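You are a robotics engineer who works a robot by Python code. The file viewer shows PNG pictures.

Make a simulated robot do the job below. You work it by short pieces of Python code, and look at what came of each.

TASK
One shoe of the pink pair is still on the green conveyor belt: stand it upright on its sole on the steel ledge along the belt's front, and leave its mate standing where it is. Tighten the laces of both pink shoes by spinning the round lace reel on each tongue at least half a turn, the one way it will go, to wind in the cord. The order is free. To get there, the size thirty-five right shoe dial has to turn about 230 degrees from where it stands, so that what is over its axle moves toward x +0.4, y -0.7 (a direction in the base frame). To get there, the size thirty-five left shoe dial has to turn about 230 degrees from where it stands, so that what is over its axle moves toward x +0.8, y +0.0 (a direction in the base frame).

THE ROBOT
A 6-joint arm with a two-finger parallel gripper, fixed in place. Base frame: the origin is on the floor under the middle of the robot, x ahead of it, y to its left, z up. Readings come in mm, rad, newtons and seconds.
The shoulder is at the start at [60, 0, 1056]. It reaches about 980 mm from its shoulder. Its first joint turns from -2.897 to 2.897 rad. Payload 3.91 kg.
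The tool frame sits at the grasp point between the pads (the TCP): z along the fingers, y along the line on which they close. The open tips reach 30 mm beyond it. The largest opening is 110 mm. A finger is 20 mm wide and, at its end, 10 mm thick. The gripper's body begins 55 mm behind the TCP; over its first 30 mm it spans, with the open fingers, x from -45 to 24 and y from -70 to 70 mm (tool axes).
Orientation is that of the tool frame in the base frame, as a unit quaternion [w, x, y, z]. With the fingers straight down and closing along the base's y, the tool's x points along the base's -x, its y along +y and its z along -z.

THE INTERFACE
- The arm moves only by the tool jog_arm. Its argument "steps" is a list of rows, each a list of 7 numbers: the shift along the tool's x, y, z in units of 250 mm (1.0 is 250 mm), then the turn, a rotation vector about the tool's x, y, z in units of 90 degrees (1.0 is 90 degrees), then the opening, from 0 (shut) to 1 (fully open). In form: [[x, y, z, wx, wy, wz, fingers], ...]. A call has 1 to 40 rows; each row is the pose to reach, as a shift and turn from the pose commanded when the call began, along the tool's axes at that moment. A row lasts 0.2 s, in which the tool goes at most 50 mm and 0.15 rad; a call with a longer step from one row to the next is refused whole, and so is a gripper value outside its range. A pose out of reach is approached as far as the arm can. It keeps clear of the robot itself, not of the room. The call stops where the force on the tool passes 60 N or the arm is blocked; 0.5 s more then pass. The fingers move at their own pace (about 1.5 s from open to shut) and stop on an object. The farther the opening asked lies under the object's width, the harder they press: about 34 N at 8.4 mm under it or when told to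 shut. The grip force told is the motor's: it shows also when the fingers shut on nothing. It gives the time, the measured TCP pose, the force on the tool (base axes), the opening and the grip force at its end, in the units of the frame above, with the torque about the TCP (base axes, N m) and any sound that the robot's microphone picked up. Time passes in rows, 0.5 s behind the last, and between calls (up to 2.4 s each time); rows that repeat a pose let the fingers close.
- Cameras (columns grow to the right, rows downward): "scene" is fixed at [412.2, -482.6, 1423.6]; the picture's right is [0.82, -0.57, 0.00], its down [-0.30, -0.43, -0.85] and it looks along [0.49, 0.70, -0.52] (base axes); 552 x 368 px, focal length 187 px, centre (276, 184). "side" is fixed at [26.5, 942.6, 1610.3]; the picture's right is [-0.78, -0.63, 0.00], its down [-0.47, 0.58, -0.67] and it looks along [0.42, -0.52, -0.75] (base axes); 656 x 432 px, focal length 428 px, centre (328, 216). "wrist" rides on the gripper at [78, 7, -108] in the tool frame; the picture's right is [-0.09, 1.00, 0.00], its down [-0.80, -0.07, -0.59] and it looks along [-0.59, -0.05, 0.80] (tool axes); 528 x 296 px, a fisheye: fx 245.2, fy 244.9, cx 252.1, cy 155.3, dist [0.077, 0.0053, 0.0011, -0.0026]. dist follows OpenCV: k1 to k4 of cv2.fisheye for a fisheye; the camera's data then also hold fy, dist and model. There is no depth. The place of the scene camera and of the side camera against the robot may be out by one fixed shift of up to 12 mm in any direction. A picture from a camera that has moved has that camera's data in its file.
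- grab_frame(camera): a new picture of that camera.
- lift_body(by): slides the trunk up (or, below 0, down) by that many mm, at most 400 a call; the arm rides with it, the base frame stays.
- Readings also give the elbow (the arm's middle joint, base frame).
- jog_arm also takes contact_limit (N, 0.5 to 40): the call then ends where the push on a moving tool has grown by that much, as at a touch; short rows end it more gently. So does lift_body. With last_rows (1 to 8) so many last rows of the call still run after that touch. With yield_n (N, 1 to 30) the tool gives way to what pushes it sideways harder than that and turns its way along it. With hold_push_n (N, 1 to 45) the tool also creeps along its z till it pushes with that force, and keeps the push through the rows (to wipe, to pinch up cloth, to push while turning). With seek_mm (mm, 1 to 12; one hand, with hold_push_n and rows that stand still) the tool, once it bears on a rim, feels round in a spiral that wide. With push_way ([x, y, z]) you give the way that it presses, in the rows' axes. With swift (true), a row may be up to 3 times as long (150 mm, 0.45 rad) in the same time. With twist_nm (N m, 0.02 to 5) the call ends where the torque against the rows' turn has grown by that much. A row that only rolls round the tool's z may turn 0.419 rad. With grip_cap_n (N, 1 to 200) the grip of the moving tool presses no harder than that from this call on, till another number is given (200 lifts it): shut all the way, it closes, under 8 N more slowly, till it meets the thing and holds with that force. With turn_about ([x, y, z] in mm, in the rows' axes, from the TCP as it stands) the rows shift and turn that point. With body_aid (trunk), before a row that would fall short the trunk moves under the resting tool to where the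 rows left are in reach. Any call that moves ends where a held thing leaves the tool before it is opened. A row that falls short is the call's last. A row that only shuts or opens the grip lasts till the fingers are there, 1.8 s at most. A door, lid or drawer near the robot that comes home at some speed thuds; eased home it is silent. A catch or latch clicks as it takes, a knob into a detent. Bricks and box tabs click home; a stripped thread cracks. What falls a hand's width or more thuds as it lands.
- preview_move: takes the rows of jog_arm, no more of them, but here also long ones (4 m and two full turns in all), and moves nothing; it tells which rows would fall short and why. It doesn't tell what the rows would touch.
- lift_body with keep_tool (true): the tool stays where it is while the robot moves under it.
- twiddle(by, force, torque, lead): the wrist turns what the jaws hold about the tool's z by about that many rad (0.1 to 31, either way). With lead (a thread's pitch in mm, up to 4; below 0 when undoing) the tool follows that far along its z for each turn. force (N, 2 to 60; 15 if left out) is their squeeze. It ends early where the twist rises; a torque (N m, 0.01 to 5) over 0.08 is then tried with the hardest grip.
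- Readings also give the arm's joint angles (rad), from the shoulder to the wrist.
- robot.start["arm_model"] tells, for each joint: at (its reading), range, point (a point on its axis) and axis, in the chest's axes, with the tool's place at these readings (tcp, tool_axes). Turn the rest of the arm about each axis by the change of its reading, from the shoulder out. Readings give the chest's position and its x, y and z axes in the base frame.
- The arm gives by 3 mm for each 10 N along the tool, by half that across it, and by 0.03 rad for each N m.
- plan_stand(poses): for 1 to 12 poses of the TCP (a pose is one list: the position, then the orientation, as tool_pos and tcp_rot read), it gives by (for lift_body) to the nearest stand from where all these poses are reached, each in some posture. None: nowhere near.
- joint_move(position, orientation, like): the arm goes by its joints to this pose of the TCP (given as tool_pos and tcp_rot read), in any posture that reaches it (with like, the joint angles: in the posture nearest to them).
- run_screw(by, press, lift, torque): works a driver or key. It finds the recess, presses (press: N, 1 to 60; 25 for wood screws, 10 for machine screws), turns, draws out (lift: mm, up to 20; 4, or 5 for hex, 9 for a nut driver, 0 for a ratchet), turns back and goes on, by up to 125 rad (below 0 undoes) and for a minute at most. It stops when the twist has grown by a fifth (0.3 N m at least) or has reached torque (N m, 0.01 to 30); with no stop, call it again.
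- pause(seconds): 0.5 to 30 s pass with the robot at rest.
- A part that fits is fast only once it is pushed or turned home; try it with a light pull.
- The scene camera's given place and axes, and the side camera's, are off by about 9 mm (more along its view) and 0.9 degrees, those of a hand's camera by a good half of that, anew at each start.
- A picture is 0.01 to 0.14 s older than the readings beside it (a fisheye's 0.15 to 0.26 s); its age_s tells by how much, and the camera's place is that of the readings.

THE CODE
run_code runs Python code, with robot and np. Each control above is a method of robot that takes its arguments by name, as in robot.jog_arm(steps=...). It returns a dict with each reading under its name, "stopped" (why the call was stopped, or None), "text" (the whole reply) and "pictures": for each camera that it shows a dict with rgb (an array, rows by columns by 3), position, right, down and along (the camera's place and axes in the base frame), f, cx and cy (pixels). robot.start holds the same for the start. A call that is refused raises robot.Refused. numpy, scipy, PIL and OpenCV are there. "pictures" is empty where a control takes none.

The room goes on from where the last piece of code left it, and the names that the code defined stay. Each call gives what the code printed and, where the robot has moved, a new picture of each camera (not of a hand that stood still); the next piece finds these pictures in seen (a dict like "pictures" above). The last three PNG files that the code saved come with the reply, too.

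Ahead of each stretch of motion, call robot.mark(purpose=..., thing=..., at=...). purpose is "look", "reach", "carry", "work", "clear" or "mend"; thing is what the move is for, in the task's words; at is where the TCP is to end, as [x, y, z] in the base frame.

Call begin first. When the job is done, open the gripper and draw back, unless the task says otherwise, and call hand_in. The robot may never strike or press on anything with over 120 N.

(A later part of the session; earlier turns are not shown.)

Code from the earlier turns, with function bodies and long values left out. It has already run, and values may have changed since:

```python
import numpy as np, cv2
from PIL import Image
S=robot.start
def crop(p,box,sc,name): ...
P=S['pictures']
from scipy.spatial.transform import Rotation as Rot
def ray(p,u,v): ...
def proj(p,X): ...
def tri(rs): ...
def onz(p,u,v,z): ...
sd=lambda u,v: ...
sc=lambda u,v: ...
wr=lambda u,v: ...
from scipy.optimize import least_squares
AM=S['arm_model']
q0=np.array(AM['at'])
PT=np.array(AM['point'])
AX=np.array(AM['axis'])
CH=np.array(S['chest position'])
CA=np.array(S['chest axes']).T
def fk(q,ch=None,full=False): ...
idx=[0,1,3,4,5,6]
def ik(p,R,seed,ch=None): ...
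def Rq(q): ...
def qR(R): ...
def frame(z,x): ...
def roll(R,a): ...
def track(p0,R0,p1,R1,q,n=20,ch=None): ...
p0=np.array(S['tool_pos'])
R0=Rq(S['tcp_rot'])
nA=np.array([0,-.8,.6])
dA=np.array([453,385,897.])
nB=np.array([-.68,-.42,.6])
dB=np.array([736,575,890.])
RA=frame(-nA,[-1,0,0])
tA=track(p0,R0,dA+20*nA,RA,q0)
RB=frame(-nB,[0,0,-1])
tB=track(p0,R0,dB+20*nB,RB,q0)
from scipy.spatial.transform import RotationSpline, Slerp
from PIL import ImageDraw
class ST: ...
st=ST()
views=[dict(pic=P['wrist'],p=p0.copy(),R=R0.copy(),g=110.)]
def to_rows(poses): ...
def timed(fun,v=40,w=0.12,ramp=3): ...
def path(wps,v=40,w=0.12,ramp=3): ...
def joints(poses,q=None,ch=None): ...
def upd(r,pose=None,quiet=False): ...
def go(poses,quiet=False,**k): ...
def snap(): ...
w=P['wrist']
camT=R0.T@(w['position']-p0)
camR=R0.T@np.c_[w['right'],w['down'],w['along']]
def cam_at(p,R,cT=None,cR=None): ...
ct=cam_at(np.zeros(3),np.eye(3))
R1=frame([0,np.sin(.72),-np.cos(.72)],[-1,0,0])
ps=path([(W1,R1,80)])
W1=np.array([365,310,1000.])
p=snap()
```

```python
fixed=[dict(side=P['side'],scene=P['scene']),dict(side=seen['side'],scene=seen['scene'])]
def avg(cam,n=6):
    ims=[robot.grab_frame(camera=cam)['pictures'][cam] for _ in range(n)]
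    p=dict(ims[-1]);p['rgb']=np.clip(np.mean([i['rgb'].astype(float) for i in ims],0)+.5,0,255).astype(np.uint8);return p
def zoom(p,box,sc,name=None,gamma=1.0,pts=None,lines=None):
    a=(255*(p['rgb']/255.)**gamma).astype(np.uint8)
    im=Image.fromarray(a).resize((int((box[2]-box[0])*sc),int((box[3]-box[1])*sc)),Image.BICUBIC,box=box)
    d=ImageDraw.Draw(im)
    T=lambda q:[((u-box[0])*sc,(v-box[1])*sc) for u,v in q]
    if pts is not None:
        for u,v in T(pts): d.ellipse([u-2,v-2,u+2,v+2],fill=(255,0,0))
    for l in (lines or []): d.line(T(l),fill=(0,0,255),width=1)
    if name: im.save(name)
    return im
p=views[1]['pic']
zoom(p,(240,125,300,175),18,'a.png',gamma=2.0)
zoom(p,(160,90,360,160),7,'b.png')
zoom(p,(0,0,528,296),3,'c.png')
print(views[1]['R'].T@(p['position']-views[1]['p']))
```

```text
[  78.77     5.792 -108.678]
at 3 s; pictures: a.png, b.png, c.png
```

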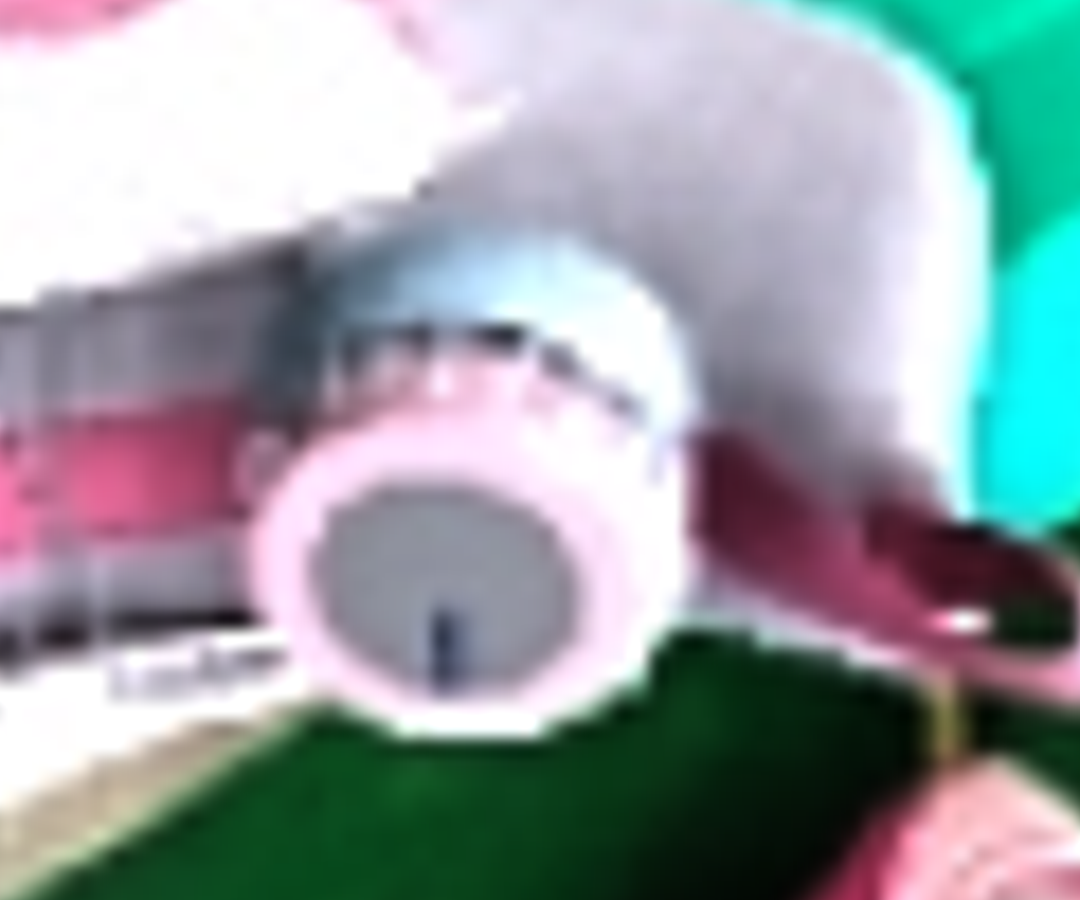

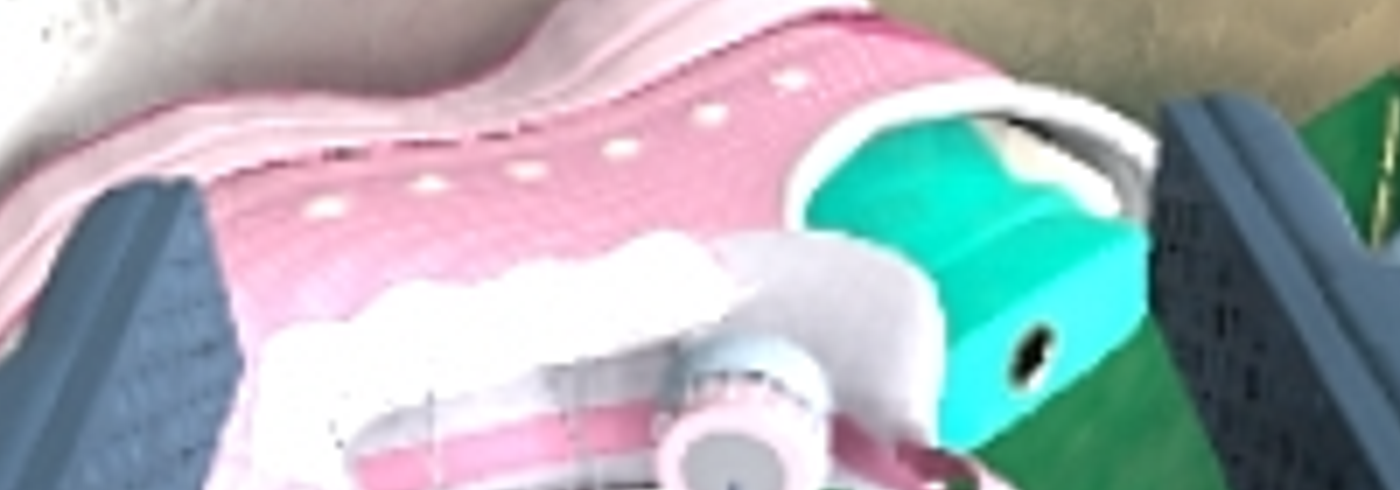

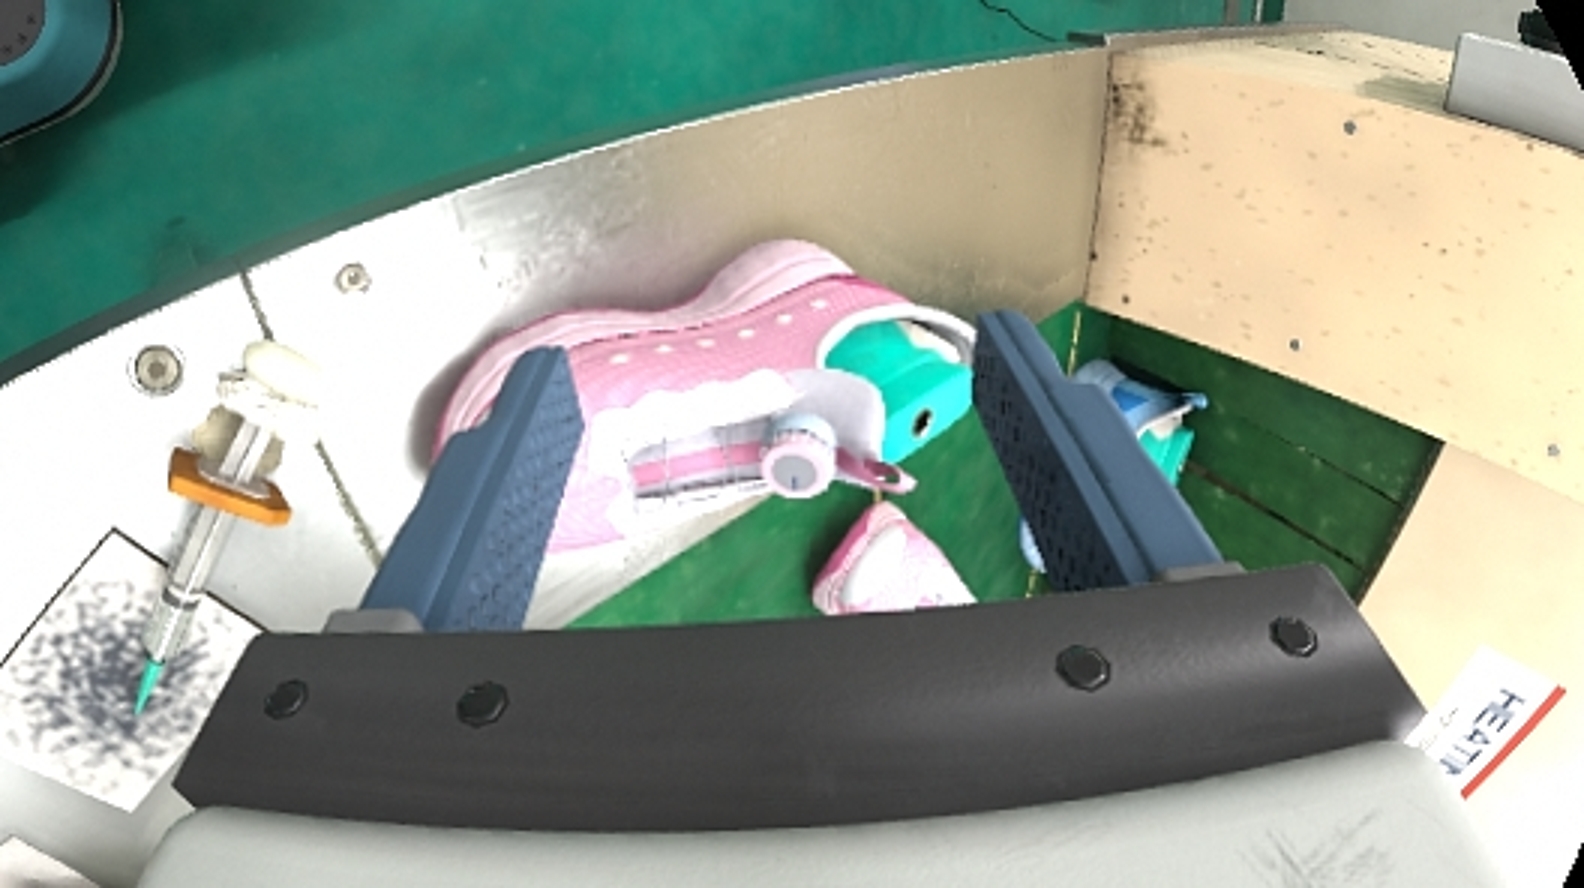

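```python
camT=np.array([78,6.5,-108.4])
obs=[]  # name, cam id, u, v, sigma
def add(cam,box,s,d,sig=0.5):
    for n,(u,v) in d.items(): obs.append((n,cam,box[0]+u/s,box[1]+v/s,sig))
add(0,(130,120),4,dict(a1=(340,279),a2=(372,283),a3=(402,289),a4=(431,293),a5=(462,295),a6=(494,294),lscrew=(213,172)))
add(0,(120,90),8,dict(jf=(393,547)));add(0,(0,0),2.5,dict(wf=(1020,355)),1.5)
add(1,(160,90),7,dict(a1=(326,207),a2=(430,183),a3=(527,171),a4=(621,148),a5=(711,112),a6=(791,78),holeA=(1033,355)))
add(1,(240,125),18,dict(dialA=(445,585)))
add(1,(0,0),3,dict(lscrew=(352,278),tscrew=(157,370),jf=(243,273),pap1=(114,528),ws1=(1350,128),ws2=(1295,345),ws3=(1554,450)))
add(1,(0,0),3,dict(wf=(1110,50),wb=(1084,300),tabA=(910,485),tun=(1443,440)),1.5)
add('side',(120,150),5,dict(a1=(1157,315),a2=(1126,335),a3=(1094,350),a4=(1065,371),a5=(1041,386),a6=(1018,409),holeA=(973,266),dialB=(365,185)))
add('side',(120,150),5,dict(tabA=(1022,192),jb=(1040,125),yel=(603,483),heelA=(868,366),heelB=(100,138)),1)
add('side',(0,0),2.4,dict(lscrew=(924,522),tscrew=(962,481),jf=(958,512),y1=(440,190),y2=(524,228),y3=(592,181),y4=(510,148),b1=(500,93),b2=(635,157),b3=(769,85),redlid=(989,197),cup=(886,205),yel2=(200,323)),0.8)
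add('scene',(150,130),8,dict(dialA=(232,540),dialB=(570,322),jb=(540,728),yel=(405,494),heelA=(187,428),heelB=(658,240)),.8)
add('scene',(80,40),4.5,dict(wf=(325,640),wb=(487,603),tscrew=(417,932),ws1=(290,511),ws2=(432,482),ws3=(384,324),tun=(429,381),y1=(1112,637),y2=(1032,680),y3=(1122,727),y4=(1206,678),b2=(1179,767),redlid=(882,1108),cup=(910,948),yel2=(944,555)),.8)
fing=[((10,-55,30),(164.6,118.1)),((-10,-55,30),(172.75,143.5)),((10,55,30),(350,103.1)),((-10,55,30),(346.6,131.5)),
((10,-40,30),(187.9,115.4)),((-10,-40,30),(194.7,141.7)),((10,40,30),(325.7,104.6)),((-10,40,30),(323.9,132.1))]
def corr(p,c):
    M=np.c_[p['right'],p['down'],p['along']]; q=dict(p); q['position']=p['position']+M@c[:3]; M=M@Rot.from_rotvec(c[3:6]).as_matrix()
    q['right'],q['down'],q['along']=M.T; return q
C={'wrist':np.zeros(6),'side':np.zeros(6),'scene':np.zeros(6)}
def getcam(c,C_=None):
    C_=C if C_ is None else C_
    return corr(P[c],C_[c]) if isinstance(c,str) else corr(views[c]['pic'],C_['wrist'])
def BA(usef=True,show=True):
    names=sorted({o[0] for o in obs if sum(x[0]==o[0] for x in obs)>1}); O=[o for o in obs if o[0] in names]
    X0=np.array([tri([ray(getcam(o[1]),o[2],o[3]) for o in O if o[0]==n])[0] for n in names])
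    ids=list({o[1] for o in O})
    def f(x):
        C_=dict(wrist=x[:6],side=x[6:12],scene=x[12:18]);X=x[19:].reshape(-1,3); cams={c:getcam(c,C_) for c in ids}
        r=[(proj(cams[o[1]],X[names.index(o[0])])[0]-o[2:4])/o[4] for o in O]
        cc=corr(cam_at(np.zeros(3),np.eye(3)),x[:6])
        if usef: r+= [(proj(cc,np.array(a,float)+[0,0,x[18]])[0]-b)/.5 for a,b in fing]
        r+=[x[:6]/[4,4,8,.008,.008,.008],x[6:12]/[9,9,14,.012,.012,.012],x[12:18]/[9,9,14,.012,.012,.012],[x[18]/.5]]
        return np.concatenate(r)
    s=least_squares(f,np.r_[C['wrist'],C['side'],C['scene'],0,X0.ravel()],x_scale='jac',loss='soft_l1',f_scale=2);x=s.x
    if show:
        print('cost',s.cost,len(s.fun));print(x[:6],x[6:12],x[12:18],x[18],sep='\n')
        for i,o in enumerate(O):
            e=s.fun[2*i:2*i+2]
            if np.abs(e).max()>2: print('res',o[:2],e*o[4])
        if usef: print('fing',s.fun[2*len(O):2*len(O)+2*len(fing)]*.5)
    return dict(wrist=x[:6],side=x[6:12],scene=x[12:18]),dict(zip(names,x[19:].reshape(-1,3)))
_,X=BA(False)
C,X=BA()
for n in X: print(n,X[n])
print(corr(cam_at(np.zeros(3),np.eye(3)),C['wrist'])['position'])
```

```text
cost 6.916054160864557 163
[-0.929 -1.395  4.195  0.    -0.003  0.   ]
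[ 2.238 -1.209 -0.454  0.005  0.003  0.004]
[ 2.316 -4.901  4.331  0.005 -0.003  0.008]
4.245583113576497e-17
cost 21.368664982519327 179
[-3.458 -1.186 13.692 -0.005  0.004 -0.001]
[ 2.06   0.163  8.03   0.006 -0.002  0.005]
[ 2.32  -5.156 13.175  0.006 -0.002  0.006]
-0.09856947080248597
fing [-0.241 -0.958  0.173  1.101  0.229 -0.405 -0.332  0.277  0.203 -0.872
  0.571  1.    -0.085 -0.782 -0.655  1.127]
a1 [423.394 363.734 845.896]
a2 [426.999 383.654 846.903]
a3 [431.601 402.253 849.3  ]
a4 [433.701 421.455 851.964]
a5 [432.399 440.009 856.653]
a6 [431.338 459.01  858.849]
b2 [1127.816  -51.625  811.535]
cup [ 703.4   -107.853  861.204]
dialA [460.816 391.339 910.924]
dialB [737.586 571.383 900.397]
heelA [461.21  521.576 923.572]
heelB [842.492 638.261 918.405]
holeA [461.903 450.638 924.888]
jb [581.965 255.212 800.7  ]
jf [354.625 251.366 796.09 ]
lscrew [370.857 286.539 798.437]
redlid [ 605.128 -205.508  865.479]
tabA [462.533 416.504 945.685]
tscrew [372.862 211.044 798.713]
tun [ 593.069  883.338 1138.014]
wb [586.349 871.471 797.286]
wf [357.384 874.61  796.155]
ws1 [380.327 866.626 997.873]
ws2 [559.796 873.079 998.255]
ws3 [ 558.228  874.477 1218.323]
y1 [1289.069  192.42   809.914]
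y2 [1119.845  180.17   806.58 ]
y3 [1131.303   36.449  810.69 ]
y4 [1304.882   45.239  809.574]
yel [591.851 577.65  794.451]
yel2 [1291.544  578.689  796.289]
[ 71.155   2.425 -96.678]
at 3 s; pictures: none, as the robot has not moved
```

```python
from scipy.ndimage import map_coordinates
def edge_pts(p,c,r0,r1,ch=0,sign=1,n=48):
    im=p['rgb'][...,ch].astype(float); out=[]
    for a in np.linspace(0,2*np.pi,n,endpoint=False):
        r=np.arange(r0,r1,.05); v=map_coordinates(im,[c[1]+r*np.sin(a)-.5,c[0]+r*np.cos(a)-.5],order=3)
        g=sign*(np.roll(v,-10)-np.roll(v,10));g[:10]=0;g[-10:]=0; k=np.argmax(g); out.append([c[0]+r[k]*np.cos(a),c[1]+r[k]*np.sin(a)])
    return np.array(out)
def nvec(t,h): return np.array([np.sin(t)*np.cos(h),np.sin(t)*np.sin(h),np.cos(t)])
def circ(c,n,r,k=60):
    F=frame(n,[0,0,1]); a=np.linspace(0,2*np.pi,k); return c+r*(np.outer(np.cos(a),F[:,0])+np.outer(np.sin(a),F[:,1]))
def onplane(cam,uv,c,n):
    out=[]
    for u,v in uv:
        o,d=ray(cam,u,v); out.append(o+d*((c-o)@n)/(d@n))
    return np.array(out)
def fitdisc(data,c0,t0,h0,sc=3,sh=1,r0=8.5,sr=5):
    def f(x):
        n=nvec(x[3],x[4]); return np.concatenate([(np.linalg.norm(onplane(cam,e,x[:3],n)-x[:3],axis=1)-x[5])/.25 for cam,e in data]+[(x[:3]-c0)/sc,[(x[4]-h0)/sh,(x[5]-r0)/sr]])
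    s=least_squares(f,np.r_[c0,t0,h0,r0],loss='cauchy');x=s.x; print('disc',x[:3],'tilt',np.degrees(x[3]),'head',np.degrees(x[4]),'r',x[5],'rms',np.median(np.abs(s.fun))*.25); return x
e1=edge_pts(views[1]['pic'],(264.7,157.5),4.6,9.5); e1=np.delete(e1,range(9,16),0)
x=fitdisc([(getcam(1),e1)],X['dialA'],.9,-np.pi/2)
n=nvec(x[3],x[4]);c=x[:3];cam=getcam(1)
zoom(cam,(240,125,300,175),18,'a.png',gamma=2.0,pts=e1,lines=[proj(cam,circ(c,n,x[5])),proj(cam,circ(c-n*1,n,12.3)),proj(cam,circ(c-n*9,n,12.5)),proj(cam,circ(c-n*17,n,14))])
```

```text
disc [460.864 391.105 911.184] tilt 52.88079874666446 head -87.86114492665148 r 8.58456222929485 rms 0.08655785506588032
at 3 s; pictures: a.png
```

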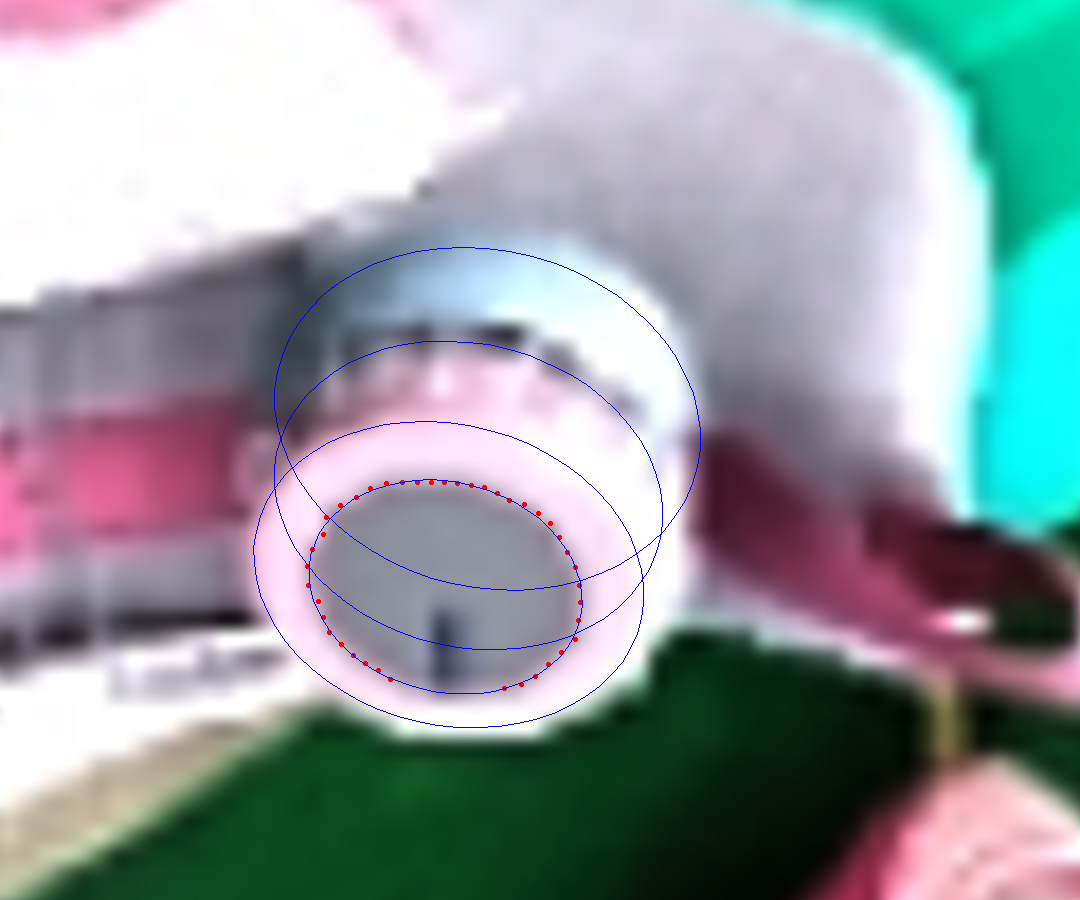

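```python
cA=x[:3].copy(); nA=nvec(np.radians(53),np.radians(-89.5))
RA=frame(-nA,[-1,0,0]); RAs=roll(RA,np.radians(-25))
ps=path([(cA+55*nA,RAs,40)],v=30)
print(joints(ps)[-1],len(ps))
r=go(ps)
p=snap(); cam=getcam(2)
fixed.append(dict(side=robot.grab_frame(camera='side')['pictures']['side']))
print(proj(cam,cA))
zoom(cam,(195,55,325,165),9,'a.png',gamma=1.5,lines=[proj(cam,circ(cA,nA,8.5))])
zoom(cam,(0,0,528,296),3,'c.png')
```

```text
[ -0.429   0.543   2.118   1.585   0.817  -1.385   0.    461.247 347.182
 944.284] 7
time_s: 5.0
tool_pos: [460.7, 346.0, 945.2]
tcp_rot: [0.094, -0.197, 0.874, 0.435]
wrist_force: [0.2, 0.7, -0.5]
moment: [0.03, -0.02, -0.01]
grip_width: 39.4
grip_force: 0.1
joint angles: [-0.426, 0.539, 0.0, 2.126, 1.583, 0.817, -1.391]
elbow: [277.2, 95.5, 1379.9]
joints allow a turn about the tool's z of: [4.363, -1.571]
trunk travel left (down, up): [-481.0, 129.0]
chest position: [-0.6, -0.6, 1055.1]
chest axes: [[1.0, -0.0002, -0.0002], [0.0002, 1.0, 0.0], [0.0002, 0.0, 1.0]]
[[258.759 104.906]]
at 5 s; pictures: scene, wrist, side, a.png, c.png
```

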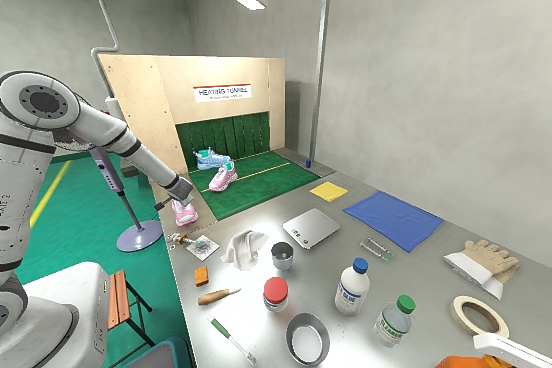

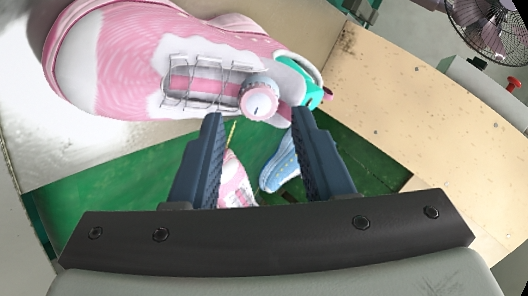

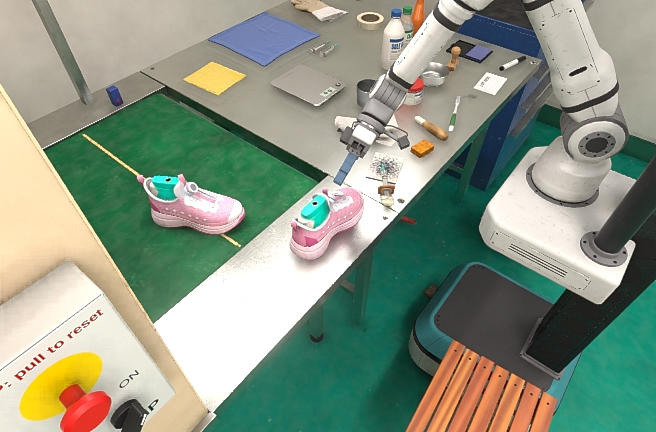

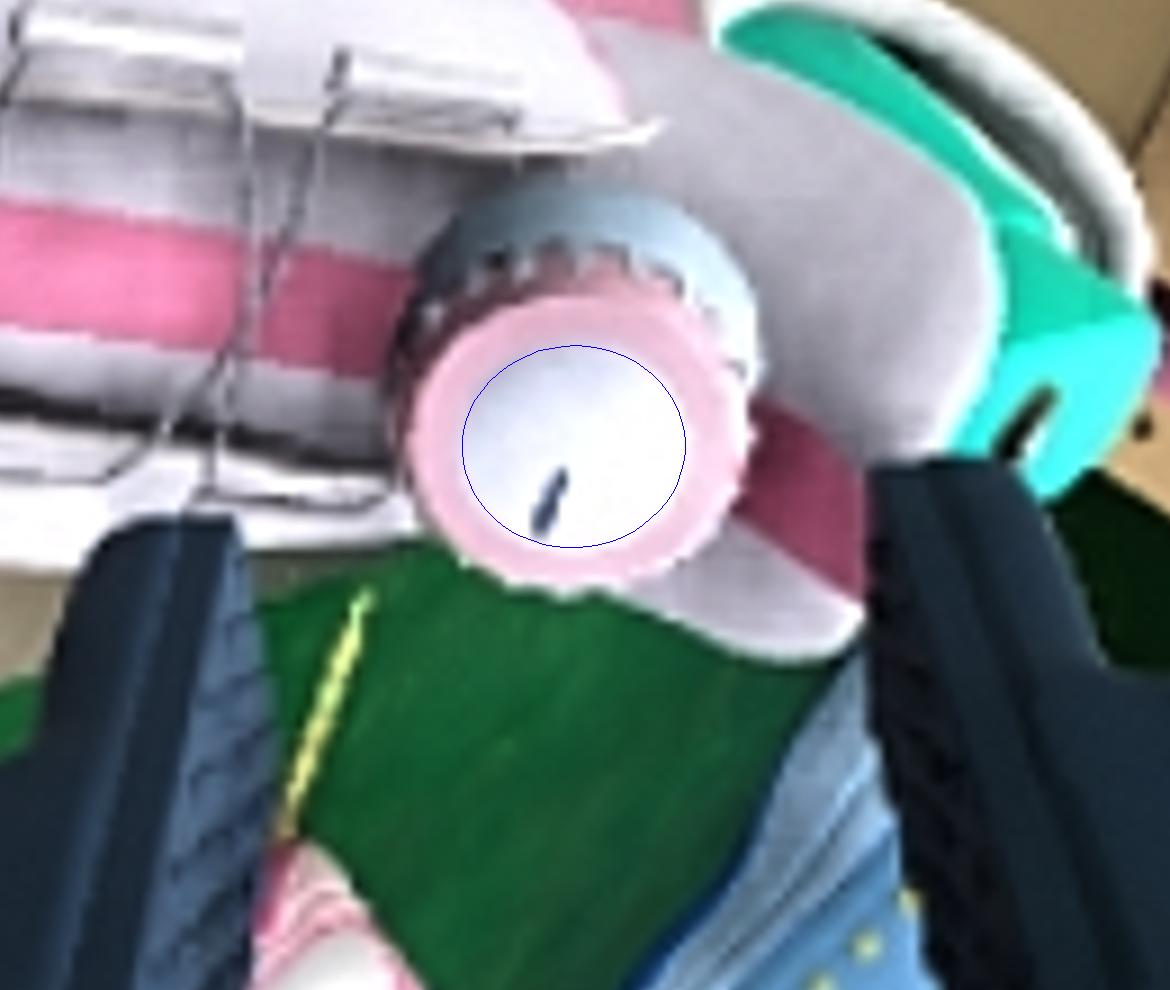

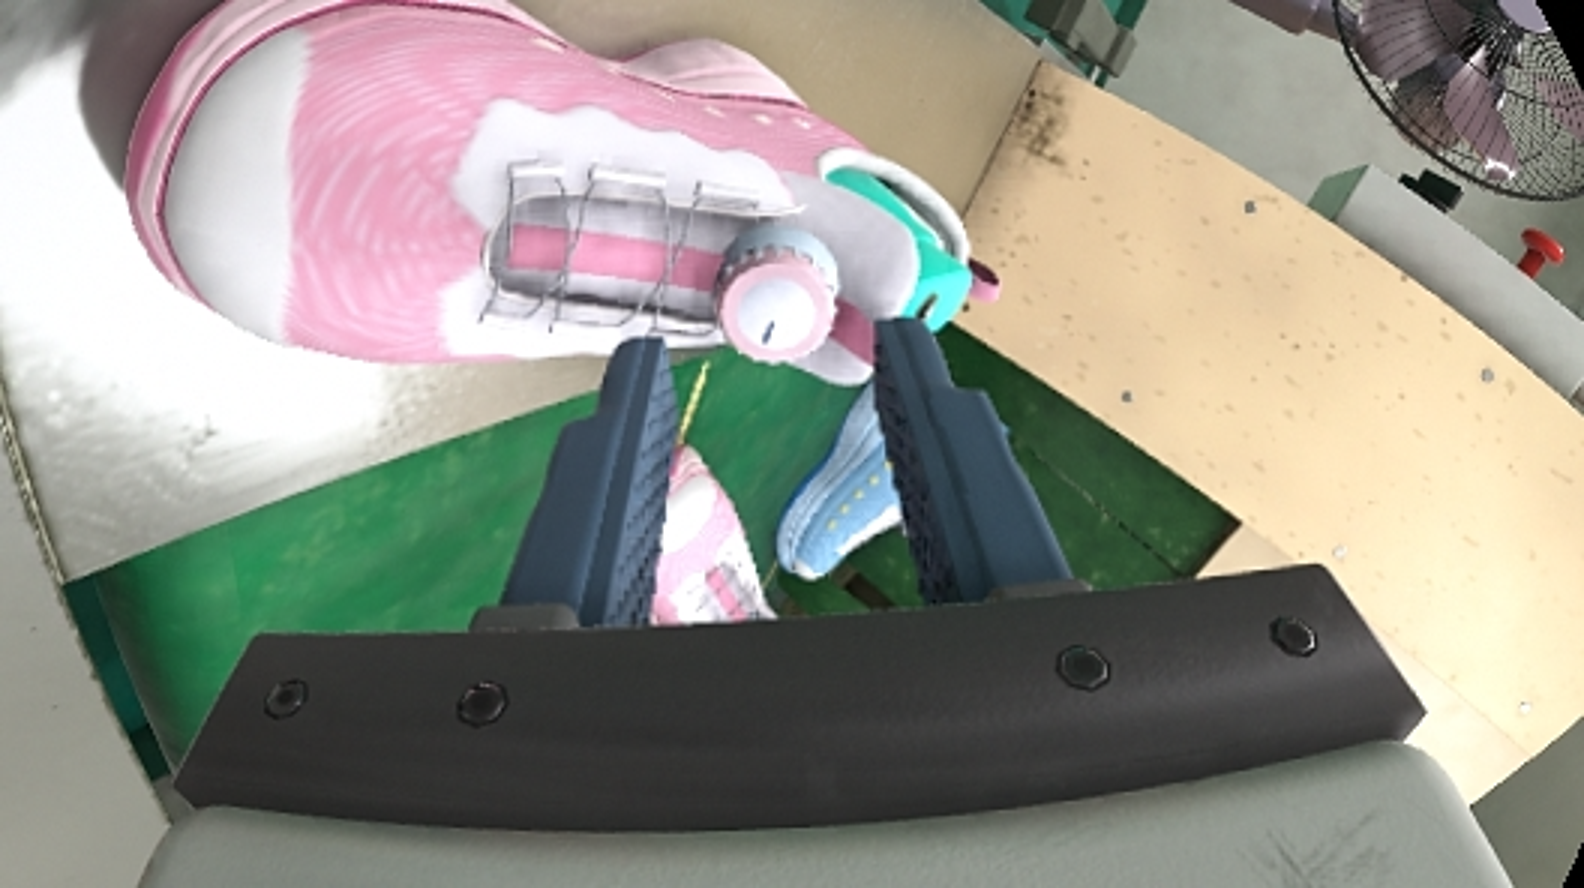

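```python
e2=edge_pts(views[2]['pic'],(258.8,104.9),9,15,ch=1); e2=np.delete(e2,range(12,18),0)
el=cv2.fitEllipse(e2.astype(np.float32));print(el)
add(2,(0,0),1,dict(dialA=el[0]),.3)
add(2,(0,0),3,dict(ws1=(1250,207),ws2=(1127,397),ws3=(1487,376),a4=(714,111),a5=(765,119),a6=(803,124),a1=(546,45)))
add(2,(0,0),3,dict(wf=(1042,60),tun=(1242,521),yel=(708,361),jb=(66,582),holeA=(927,306)),1.2)
fing+= [((10,-19.8,30),(195+235/9,55+514/9)),((-10,-19.8,30),(195+282/9,55+745/9)),((10,19.8,30),(195+866/9,55+465/9)),((-10,19.8,30),(195+867/9,55+705/9))]
C,X=BA()
for n in ['dialA','dialB','holeA','tabA','lscrew','jb','wf','wb','yel']: print(n,X[n])
x=fitdisc([(getcam(1),e1),(getcam(2),e2)],X['dialA'],.9,-np.pi/2)
n=nvec(x[3],x[4]);c=x[:3];cam=getcam(2)
zoom(cam,(195,55,325,165),9,'a.png',gamma=1.5,pts=e2,lines=[proj(cam,circ(c,n,x[5])),proj(cam,circ(c-n*1,n,12.7)),proj(cam,circ(c-n*10,n,13.5)),proj(cam,circ(c-n*18,n,15))])
def toolfromcam(pic):
    R=np.c_[pic['right'],pic['down'],pic['along']]@camR.T; return pic['position']-R@camT,R
for v in views: print(v['R'].T@(v['pic']['position']-v['p']), Rot.from_matrix(v['R'].T@toolfromcam(v['pic'])[1]).as_rotvec())
pt,Rt=toolfromcam(views[2]['pic']);print('dial in tool',Rt.T@(c-pt),Rt.T@n, 'by reading',views[2]['R'].T@(c-views[2]['p']),'by cmd',st.R.T@(c-st.p))
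```

```text
((259.09124755859375, 105.75408935546875), (23.658504486083984, 27.28150177001953), 6.539712905883789)
cost 337.1016284037508 213
[-3.034 -1.373 13.567 -0.006  0.001 -0.001]
[ 3.807  0.177 15.841  0.007 -0.002  0.009]
[-3.957  0.666 15.575  0.011  0.001  0.004]
-0.10984643478135818
res ('ws3', 1) [-0.007 -1.206]
res ('ws3', 'scene') [-13.891  25.624]
res ('ws3', 2) [-0.209 50.489]
fing [-0.223 -0.89   0.244  1.099  0.143 -0.492 -0.37   0.188  0.164 -0.818
  0.592  0.989 -0.206 -0.844 -0.718  1.051  0.69  -0.883  0.486  2.337
 -0.353 -0.891 -0.365  1.994]
dialA [460.958 390.521 911.914]
dialB [735.06  566.901 901.944]
holeA [460.058 448.36  926.191]
tabA [461.072 414.652 946.756]
lscrew [370.22  285.925 800.256]
jb [579.813 252.156 800.151]
wf [359.515 873.284 797.121]
wb [586.112 867.734 797.623]
yel [592.235 572.388 793.292]
disc [461.933 391.563 910.218] tilt 52.839501885992085 head -88.36488859442179 r 8.613942480175155 rms 0.18717026697741623
[  76.987    6.454 -108.5  ] [ 0. -0.  0.]
[  78.77     5.792 -108.678] [-0.    -0.    -0.005]
[  78.336    5.153 -108.997] [ 0.001 -0.001 -0.001]
dial in tool [-1.504  0.442 58.106] [-0.015 -0.008 -1.   ] by reading [-1.336 -1.011 57.432] by cmd [-0.766 -0.904 55.939]
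at 5 s; pictures: a.png
```

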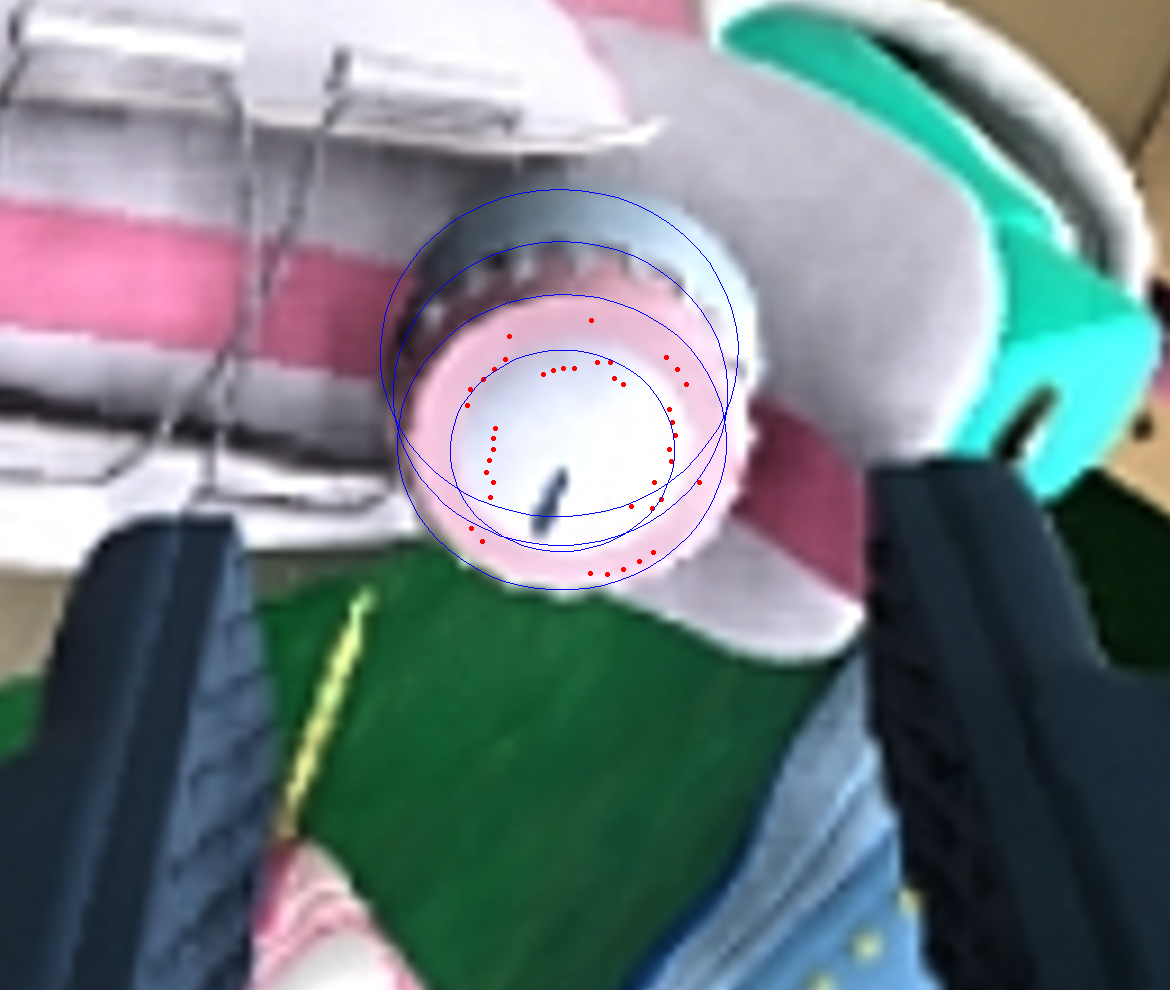

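```python
obs[:]=[o for o in obs if not(o[1]==2 and o[0] in('ws3','dialA'))]
add(2,(0,0),3,dict(ws3=(1342,551),ws4=(1487,376)));add('scene',(80,40),4.5,dict(ws4=(222,343)),.8)
def rg(p): a=p['rgb'].astype(float); return dict(rgb=(a[...,0]-a[...,1])[...,None])
e2=edge_pts(rg(views[2]['pic']),(258.8,104.9),9,16)
el=cv2.fitEllipse(e2.astype(np.float32));print(el, cv2.fitEllipse(e1.astype(np.float32)))
add(2,(0,0),1,dict(dialA=el[0]),.3)
fing=[((a[0]*.93,a[1],a[2]),b) for a,b in fing]
C,X=BA()
for n in ['dialA','dialB','holeA','tabA','lscrew','jb','wf','wb','yel']: print(n,X[n])
x=fitdisc([(getcam(1),e1),(getcam(2),e2)],X['dialA'],.9,-np.pi/2)
n=nvec(x[3],x[4]);c=x[:3];cam=getcam(2)
zoom(cam,(195,55,325,165),9,'a.png',gamma=1.5,pts=e2,lines=[proj(cam,circ(c,n,x[5])),proj(cam,circ(c-n*1,n,12.7)),proj(cam,circ(c-n*10,n,13.5)),proj(cam,circ(c-n*18,n,15))])
pt,Rt=toolfromcam(views[2]['pic']);print('dial in tool',Rt.T@(c-pt),Rt.T@n, 'by reading',views[2]['R'].T@(c-views[2]['p']),'by cmd',st.R.T@(c-st.p))
print(pt,st.p,fk(st.q,st.ch)[0])
```

```text
((258.7610168457031, 104.73127746582031), (23.498733520507812, 25.701017379760742), 88.36965942382812) ((264.7804870605469, 157.58021545410156), (11.646695137023926, 15.377127647399902), 103.644775390625)
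cost 23.939309860761085 217
[-3.131 -1.087 13.869 -0.005  0.002 -0.001]
[ 3.075 -1.739 14.831  0.005 -0.002  0.008]
[ 2.422 -3.893 11.837  0.005 -0.001  0.01 ]
-0.17851461074736968
fing [-0.117 -0.198 -0.257 -0.034  0.206  0.34  -0.064 -0.941  0.28  -0.097
  0.193 -0.163 -0.122 -0.018 -0.502 -0.099  0.813 -0.126  0.243  1.167
 -0.247 -0.08  -0.293  0.824]
dialA [460.82  390.832 911.359]
dialB [737.185 567.094 899.784]
holeA [460.399 448.823 925.985]
tabA [461.559 415.106 946.493]
lscrew [370.686 286.138 799.568]
jb [581.054 252.465 799.287]
wf [359.336 873.888 797.221]
wb [588.586 874.177 795.016]
yel [592.709 573.308 792.814]
disc [460.945 390.667 911.516] tilt 55.32609734382396 head -88.49776618441899 r 8.755807591090967 rms 0.10247154567950645
dial in tool [-0.813  1.312 56.614] [ 0.004 -0.047 -0.999] by reading [-0.642 -0.14  55.941] by cmd [-0.071 -0.031 54.45 ]
[461.094 344.654 944.526] [461.247 347.182 944.284] [459.482 344.773 943.933]
at 5 s; pictures: a.png
```

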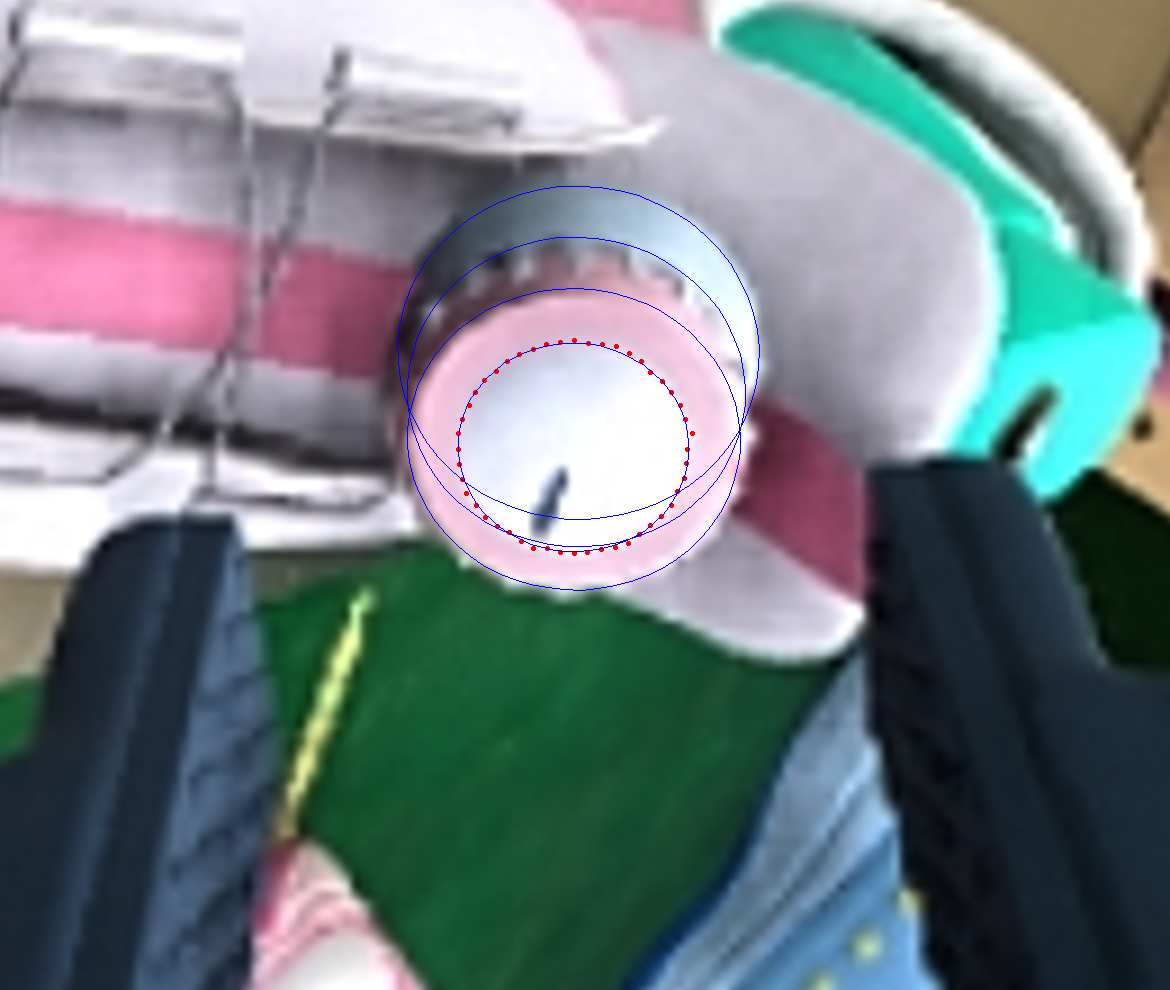

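```python
cA=c.copy(); nA=nvec(np.radians(54),np.radians(-89))
Rg=frame(-nA,st.R[:,0]); tgt=st.p+st.R@np.array([-.7,.9,56.2])+22.5*nA
r=go(path([(tgt,Rg,40)],v=8,ramp=2),contact_limit=4)
p=snap(); cam=getcam(3)
pt,Rt=toolfromcam(p);print('dial in tool',Rt.T@(cA-pt))
zoom(cam,(195,70,325,180),9,'a.png',gamma=1.2,lines=[proj(cam,circ(cA,nA,8.7))])
```

```text
time_s: 7.0
tool_pos: [460.0, 368.9, 928.9]
tcp_rot: [0.091, -0.194, 0.87, 0.444]
wrist_force: [-1.3, -0.9, 0.0]
moment: [0.03, 0.01, 0.0]
grip_width: 39.4
grip_force: 0.0
joint angles: [-0.466, 0.595, 0.0, 2.094, 1.649, 0.819, -1.422]
elbow: [288.7, 115.3, 1364.3]
joints allow a turn about the tool's z of: [4.363, -1.571]
trunk travel left (down, up): [-481.0, 129.0]
chest position: [-0.7, -0.7, 1055.1]
chest axes: [[1.0, -0.0002, -0.0001], [0.0002, 1.0, 0.0], [0.0001, 0.0, 1.0]]
stopped in row 6: the force on the tool changed by as much as was asked; the commanded pose now lies on the row's line, as far along as the tool got
dial in tool [-0.045 -1.039 28.932]
at 7 s; pictures: scene, wrist, side, a.png
```

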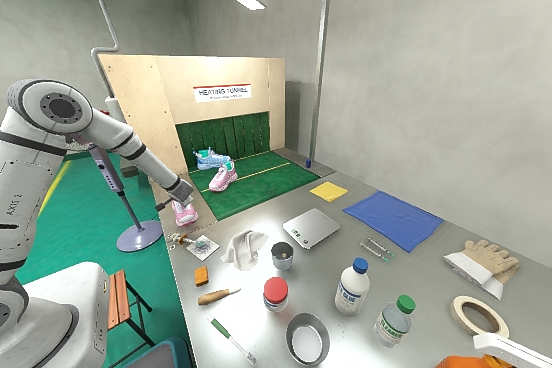

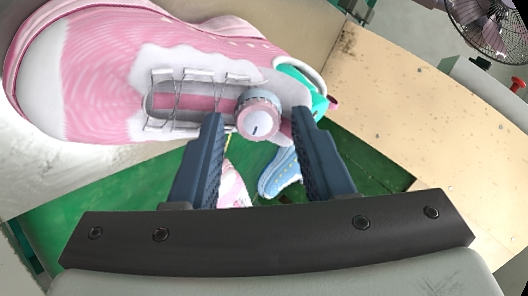

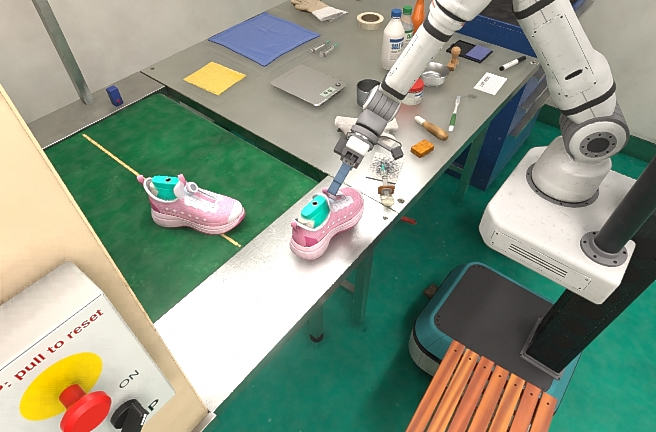

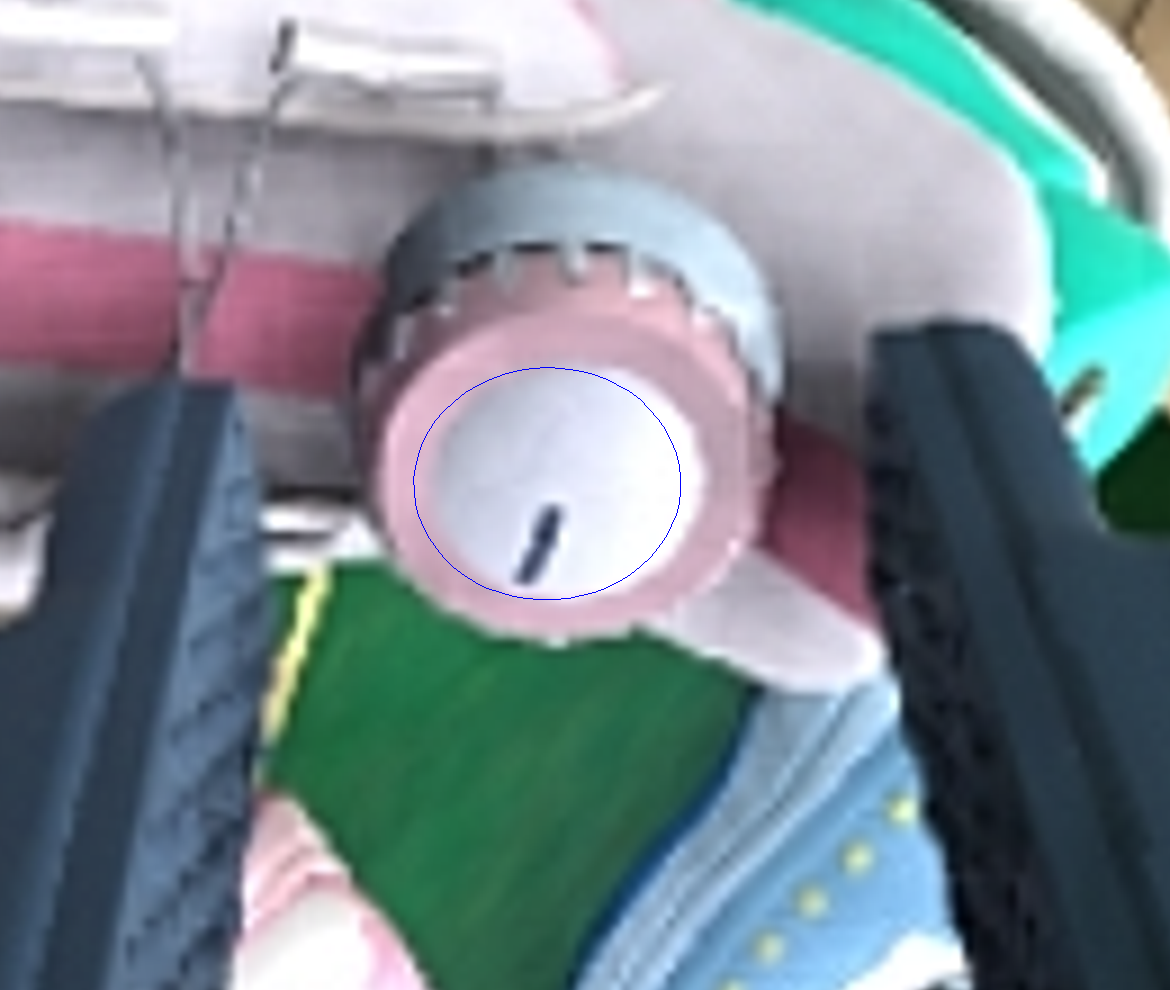

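```python
fixed.append(dict(side=seen['side'],scene=seen['scene']))
a=zoom(fixed[2]['side'],(285,160,375,265),7);b=zoom(seen['side'],(285,160,375,265),7)
im=Image.new('RGB',(a.width*2,a.height));im.paste(a,(0,0));im.paste(b,(a.width,0));im.save('a.png')
def shift(p1,p2,box):
    g=lambda p:cv2.cvtColor(p['rgb'][box[1]:box[3],box[0]:box[2]],cv2.COLOR_RGB2GRAY).astype(np.float32)
    W=np.eye(2,3,dtype=np.float32); cc,W=cv2.findTransformECC(g(p1),g(p2),W,cv2.MOTION_TRANSLATION,(3,100,1e-6),None,1); return W[:,2],cc
print('shoe',shift(fixed[2]['side'],seen['side'],(285,205,335,262)),'ref',shift(fixed[2]['side'],seen['side'],(135,170,250,240)))
zoom(views[3]['pic'],(130,45,350,165),7,'b.png',gamma=1.5)
zoom(views[1]['pic'],(195,120,315,180),12,'c.png',gamma=2.5)
cam=getcam(3);print([ (n,proj(cam,X[n])[0]) for n in('ws1','ws2','ws4')])
def blob(p,uv,r=3):
    u,v=int(uv[0]),int(uv[1]);a=p['rgb'][v-r:v+r+1,u-r:u+r+1,0].astype(float);wt=np.clip(np.median(a)-a-10,0,None);yy,xx=np.mgrid[-r:r+1,-r:r+1]
    return np.array([u+.5+(wt*xx).sum()/wt.sum(),v+.5+(wt*yy).sum()/wt.sum()])
for k in(2,3):
    cam=getcam(k);print([blob(cam,proj(cam,X[n])[0])-proj(cam,X[n])[0] for n in('ws1','ws2','ws4')])
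```

```text
shoe (array([0.013, 0.01 ], dtype=float32), 0.9961617299821547) ref (array([-0.   ,  0.005], dtype=float32), 0.9997753346080201)
[('ws1', array([418.943,  70.412])), ('ws2', array([376.759, 136.142])), ('ws4', array([500.266, 127.888]))]
[array([-0.052,  0.173]), array([-0.145,  0.009]), array([-0.004, -0.149])]
[array([ 0.5  , -0.134]), array([ 0.56 , -0.049]), array([ 0.481, -0.695])]
at 7 s; pictures: a.png, b.png, c.png
```

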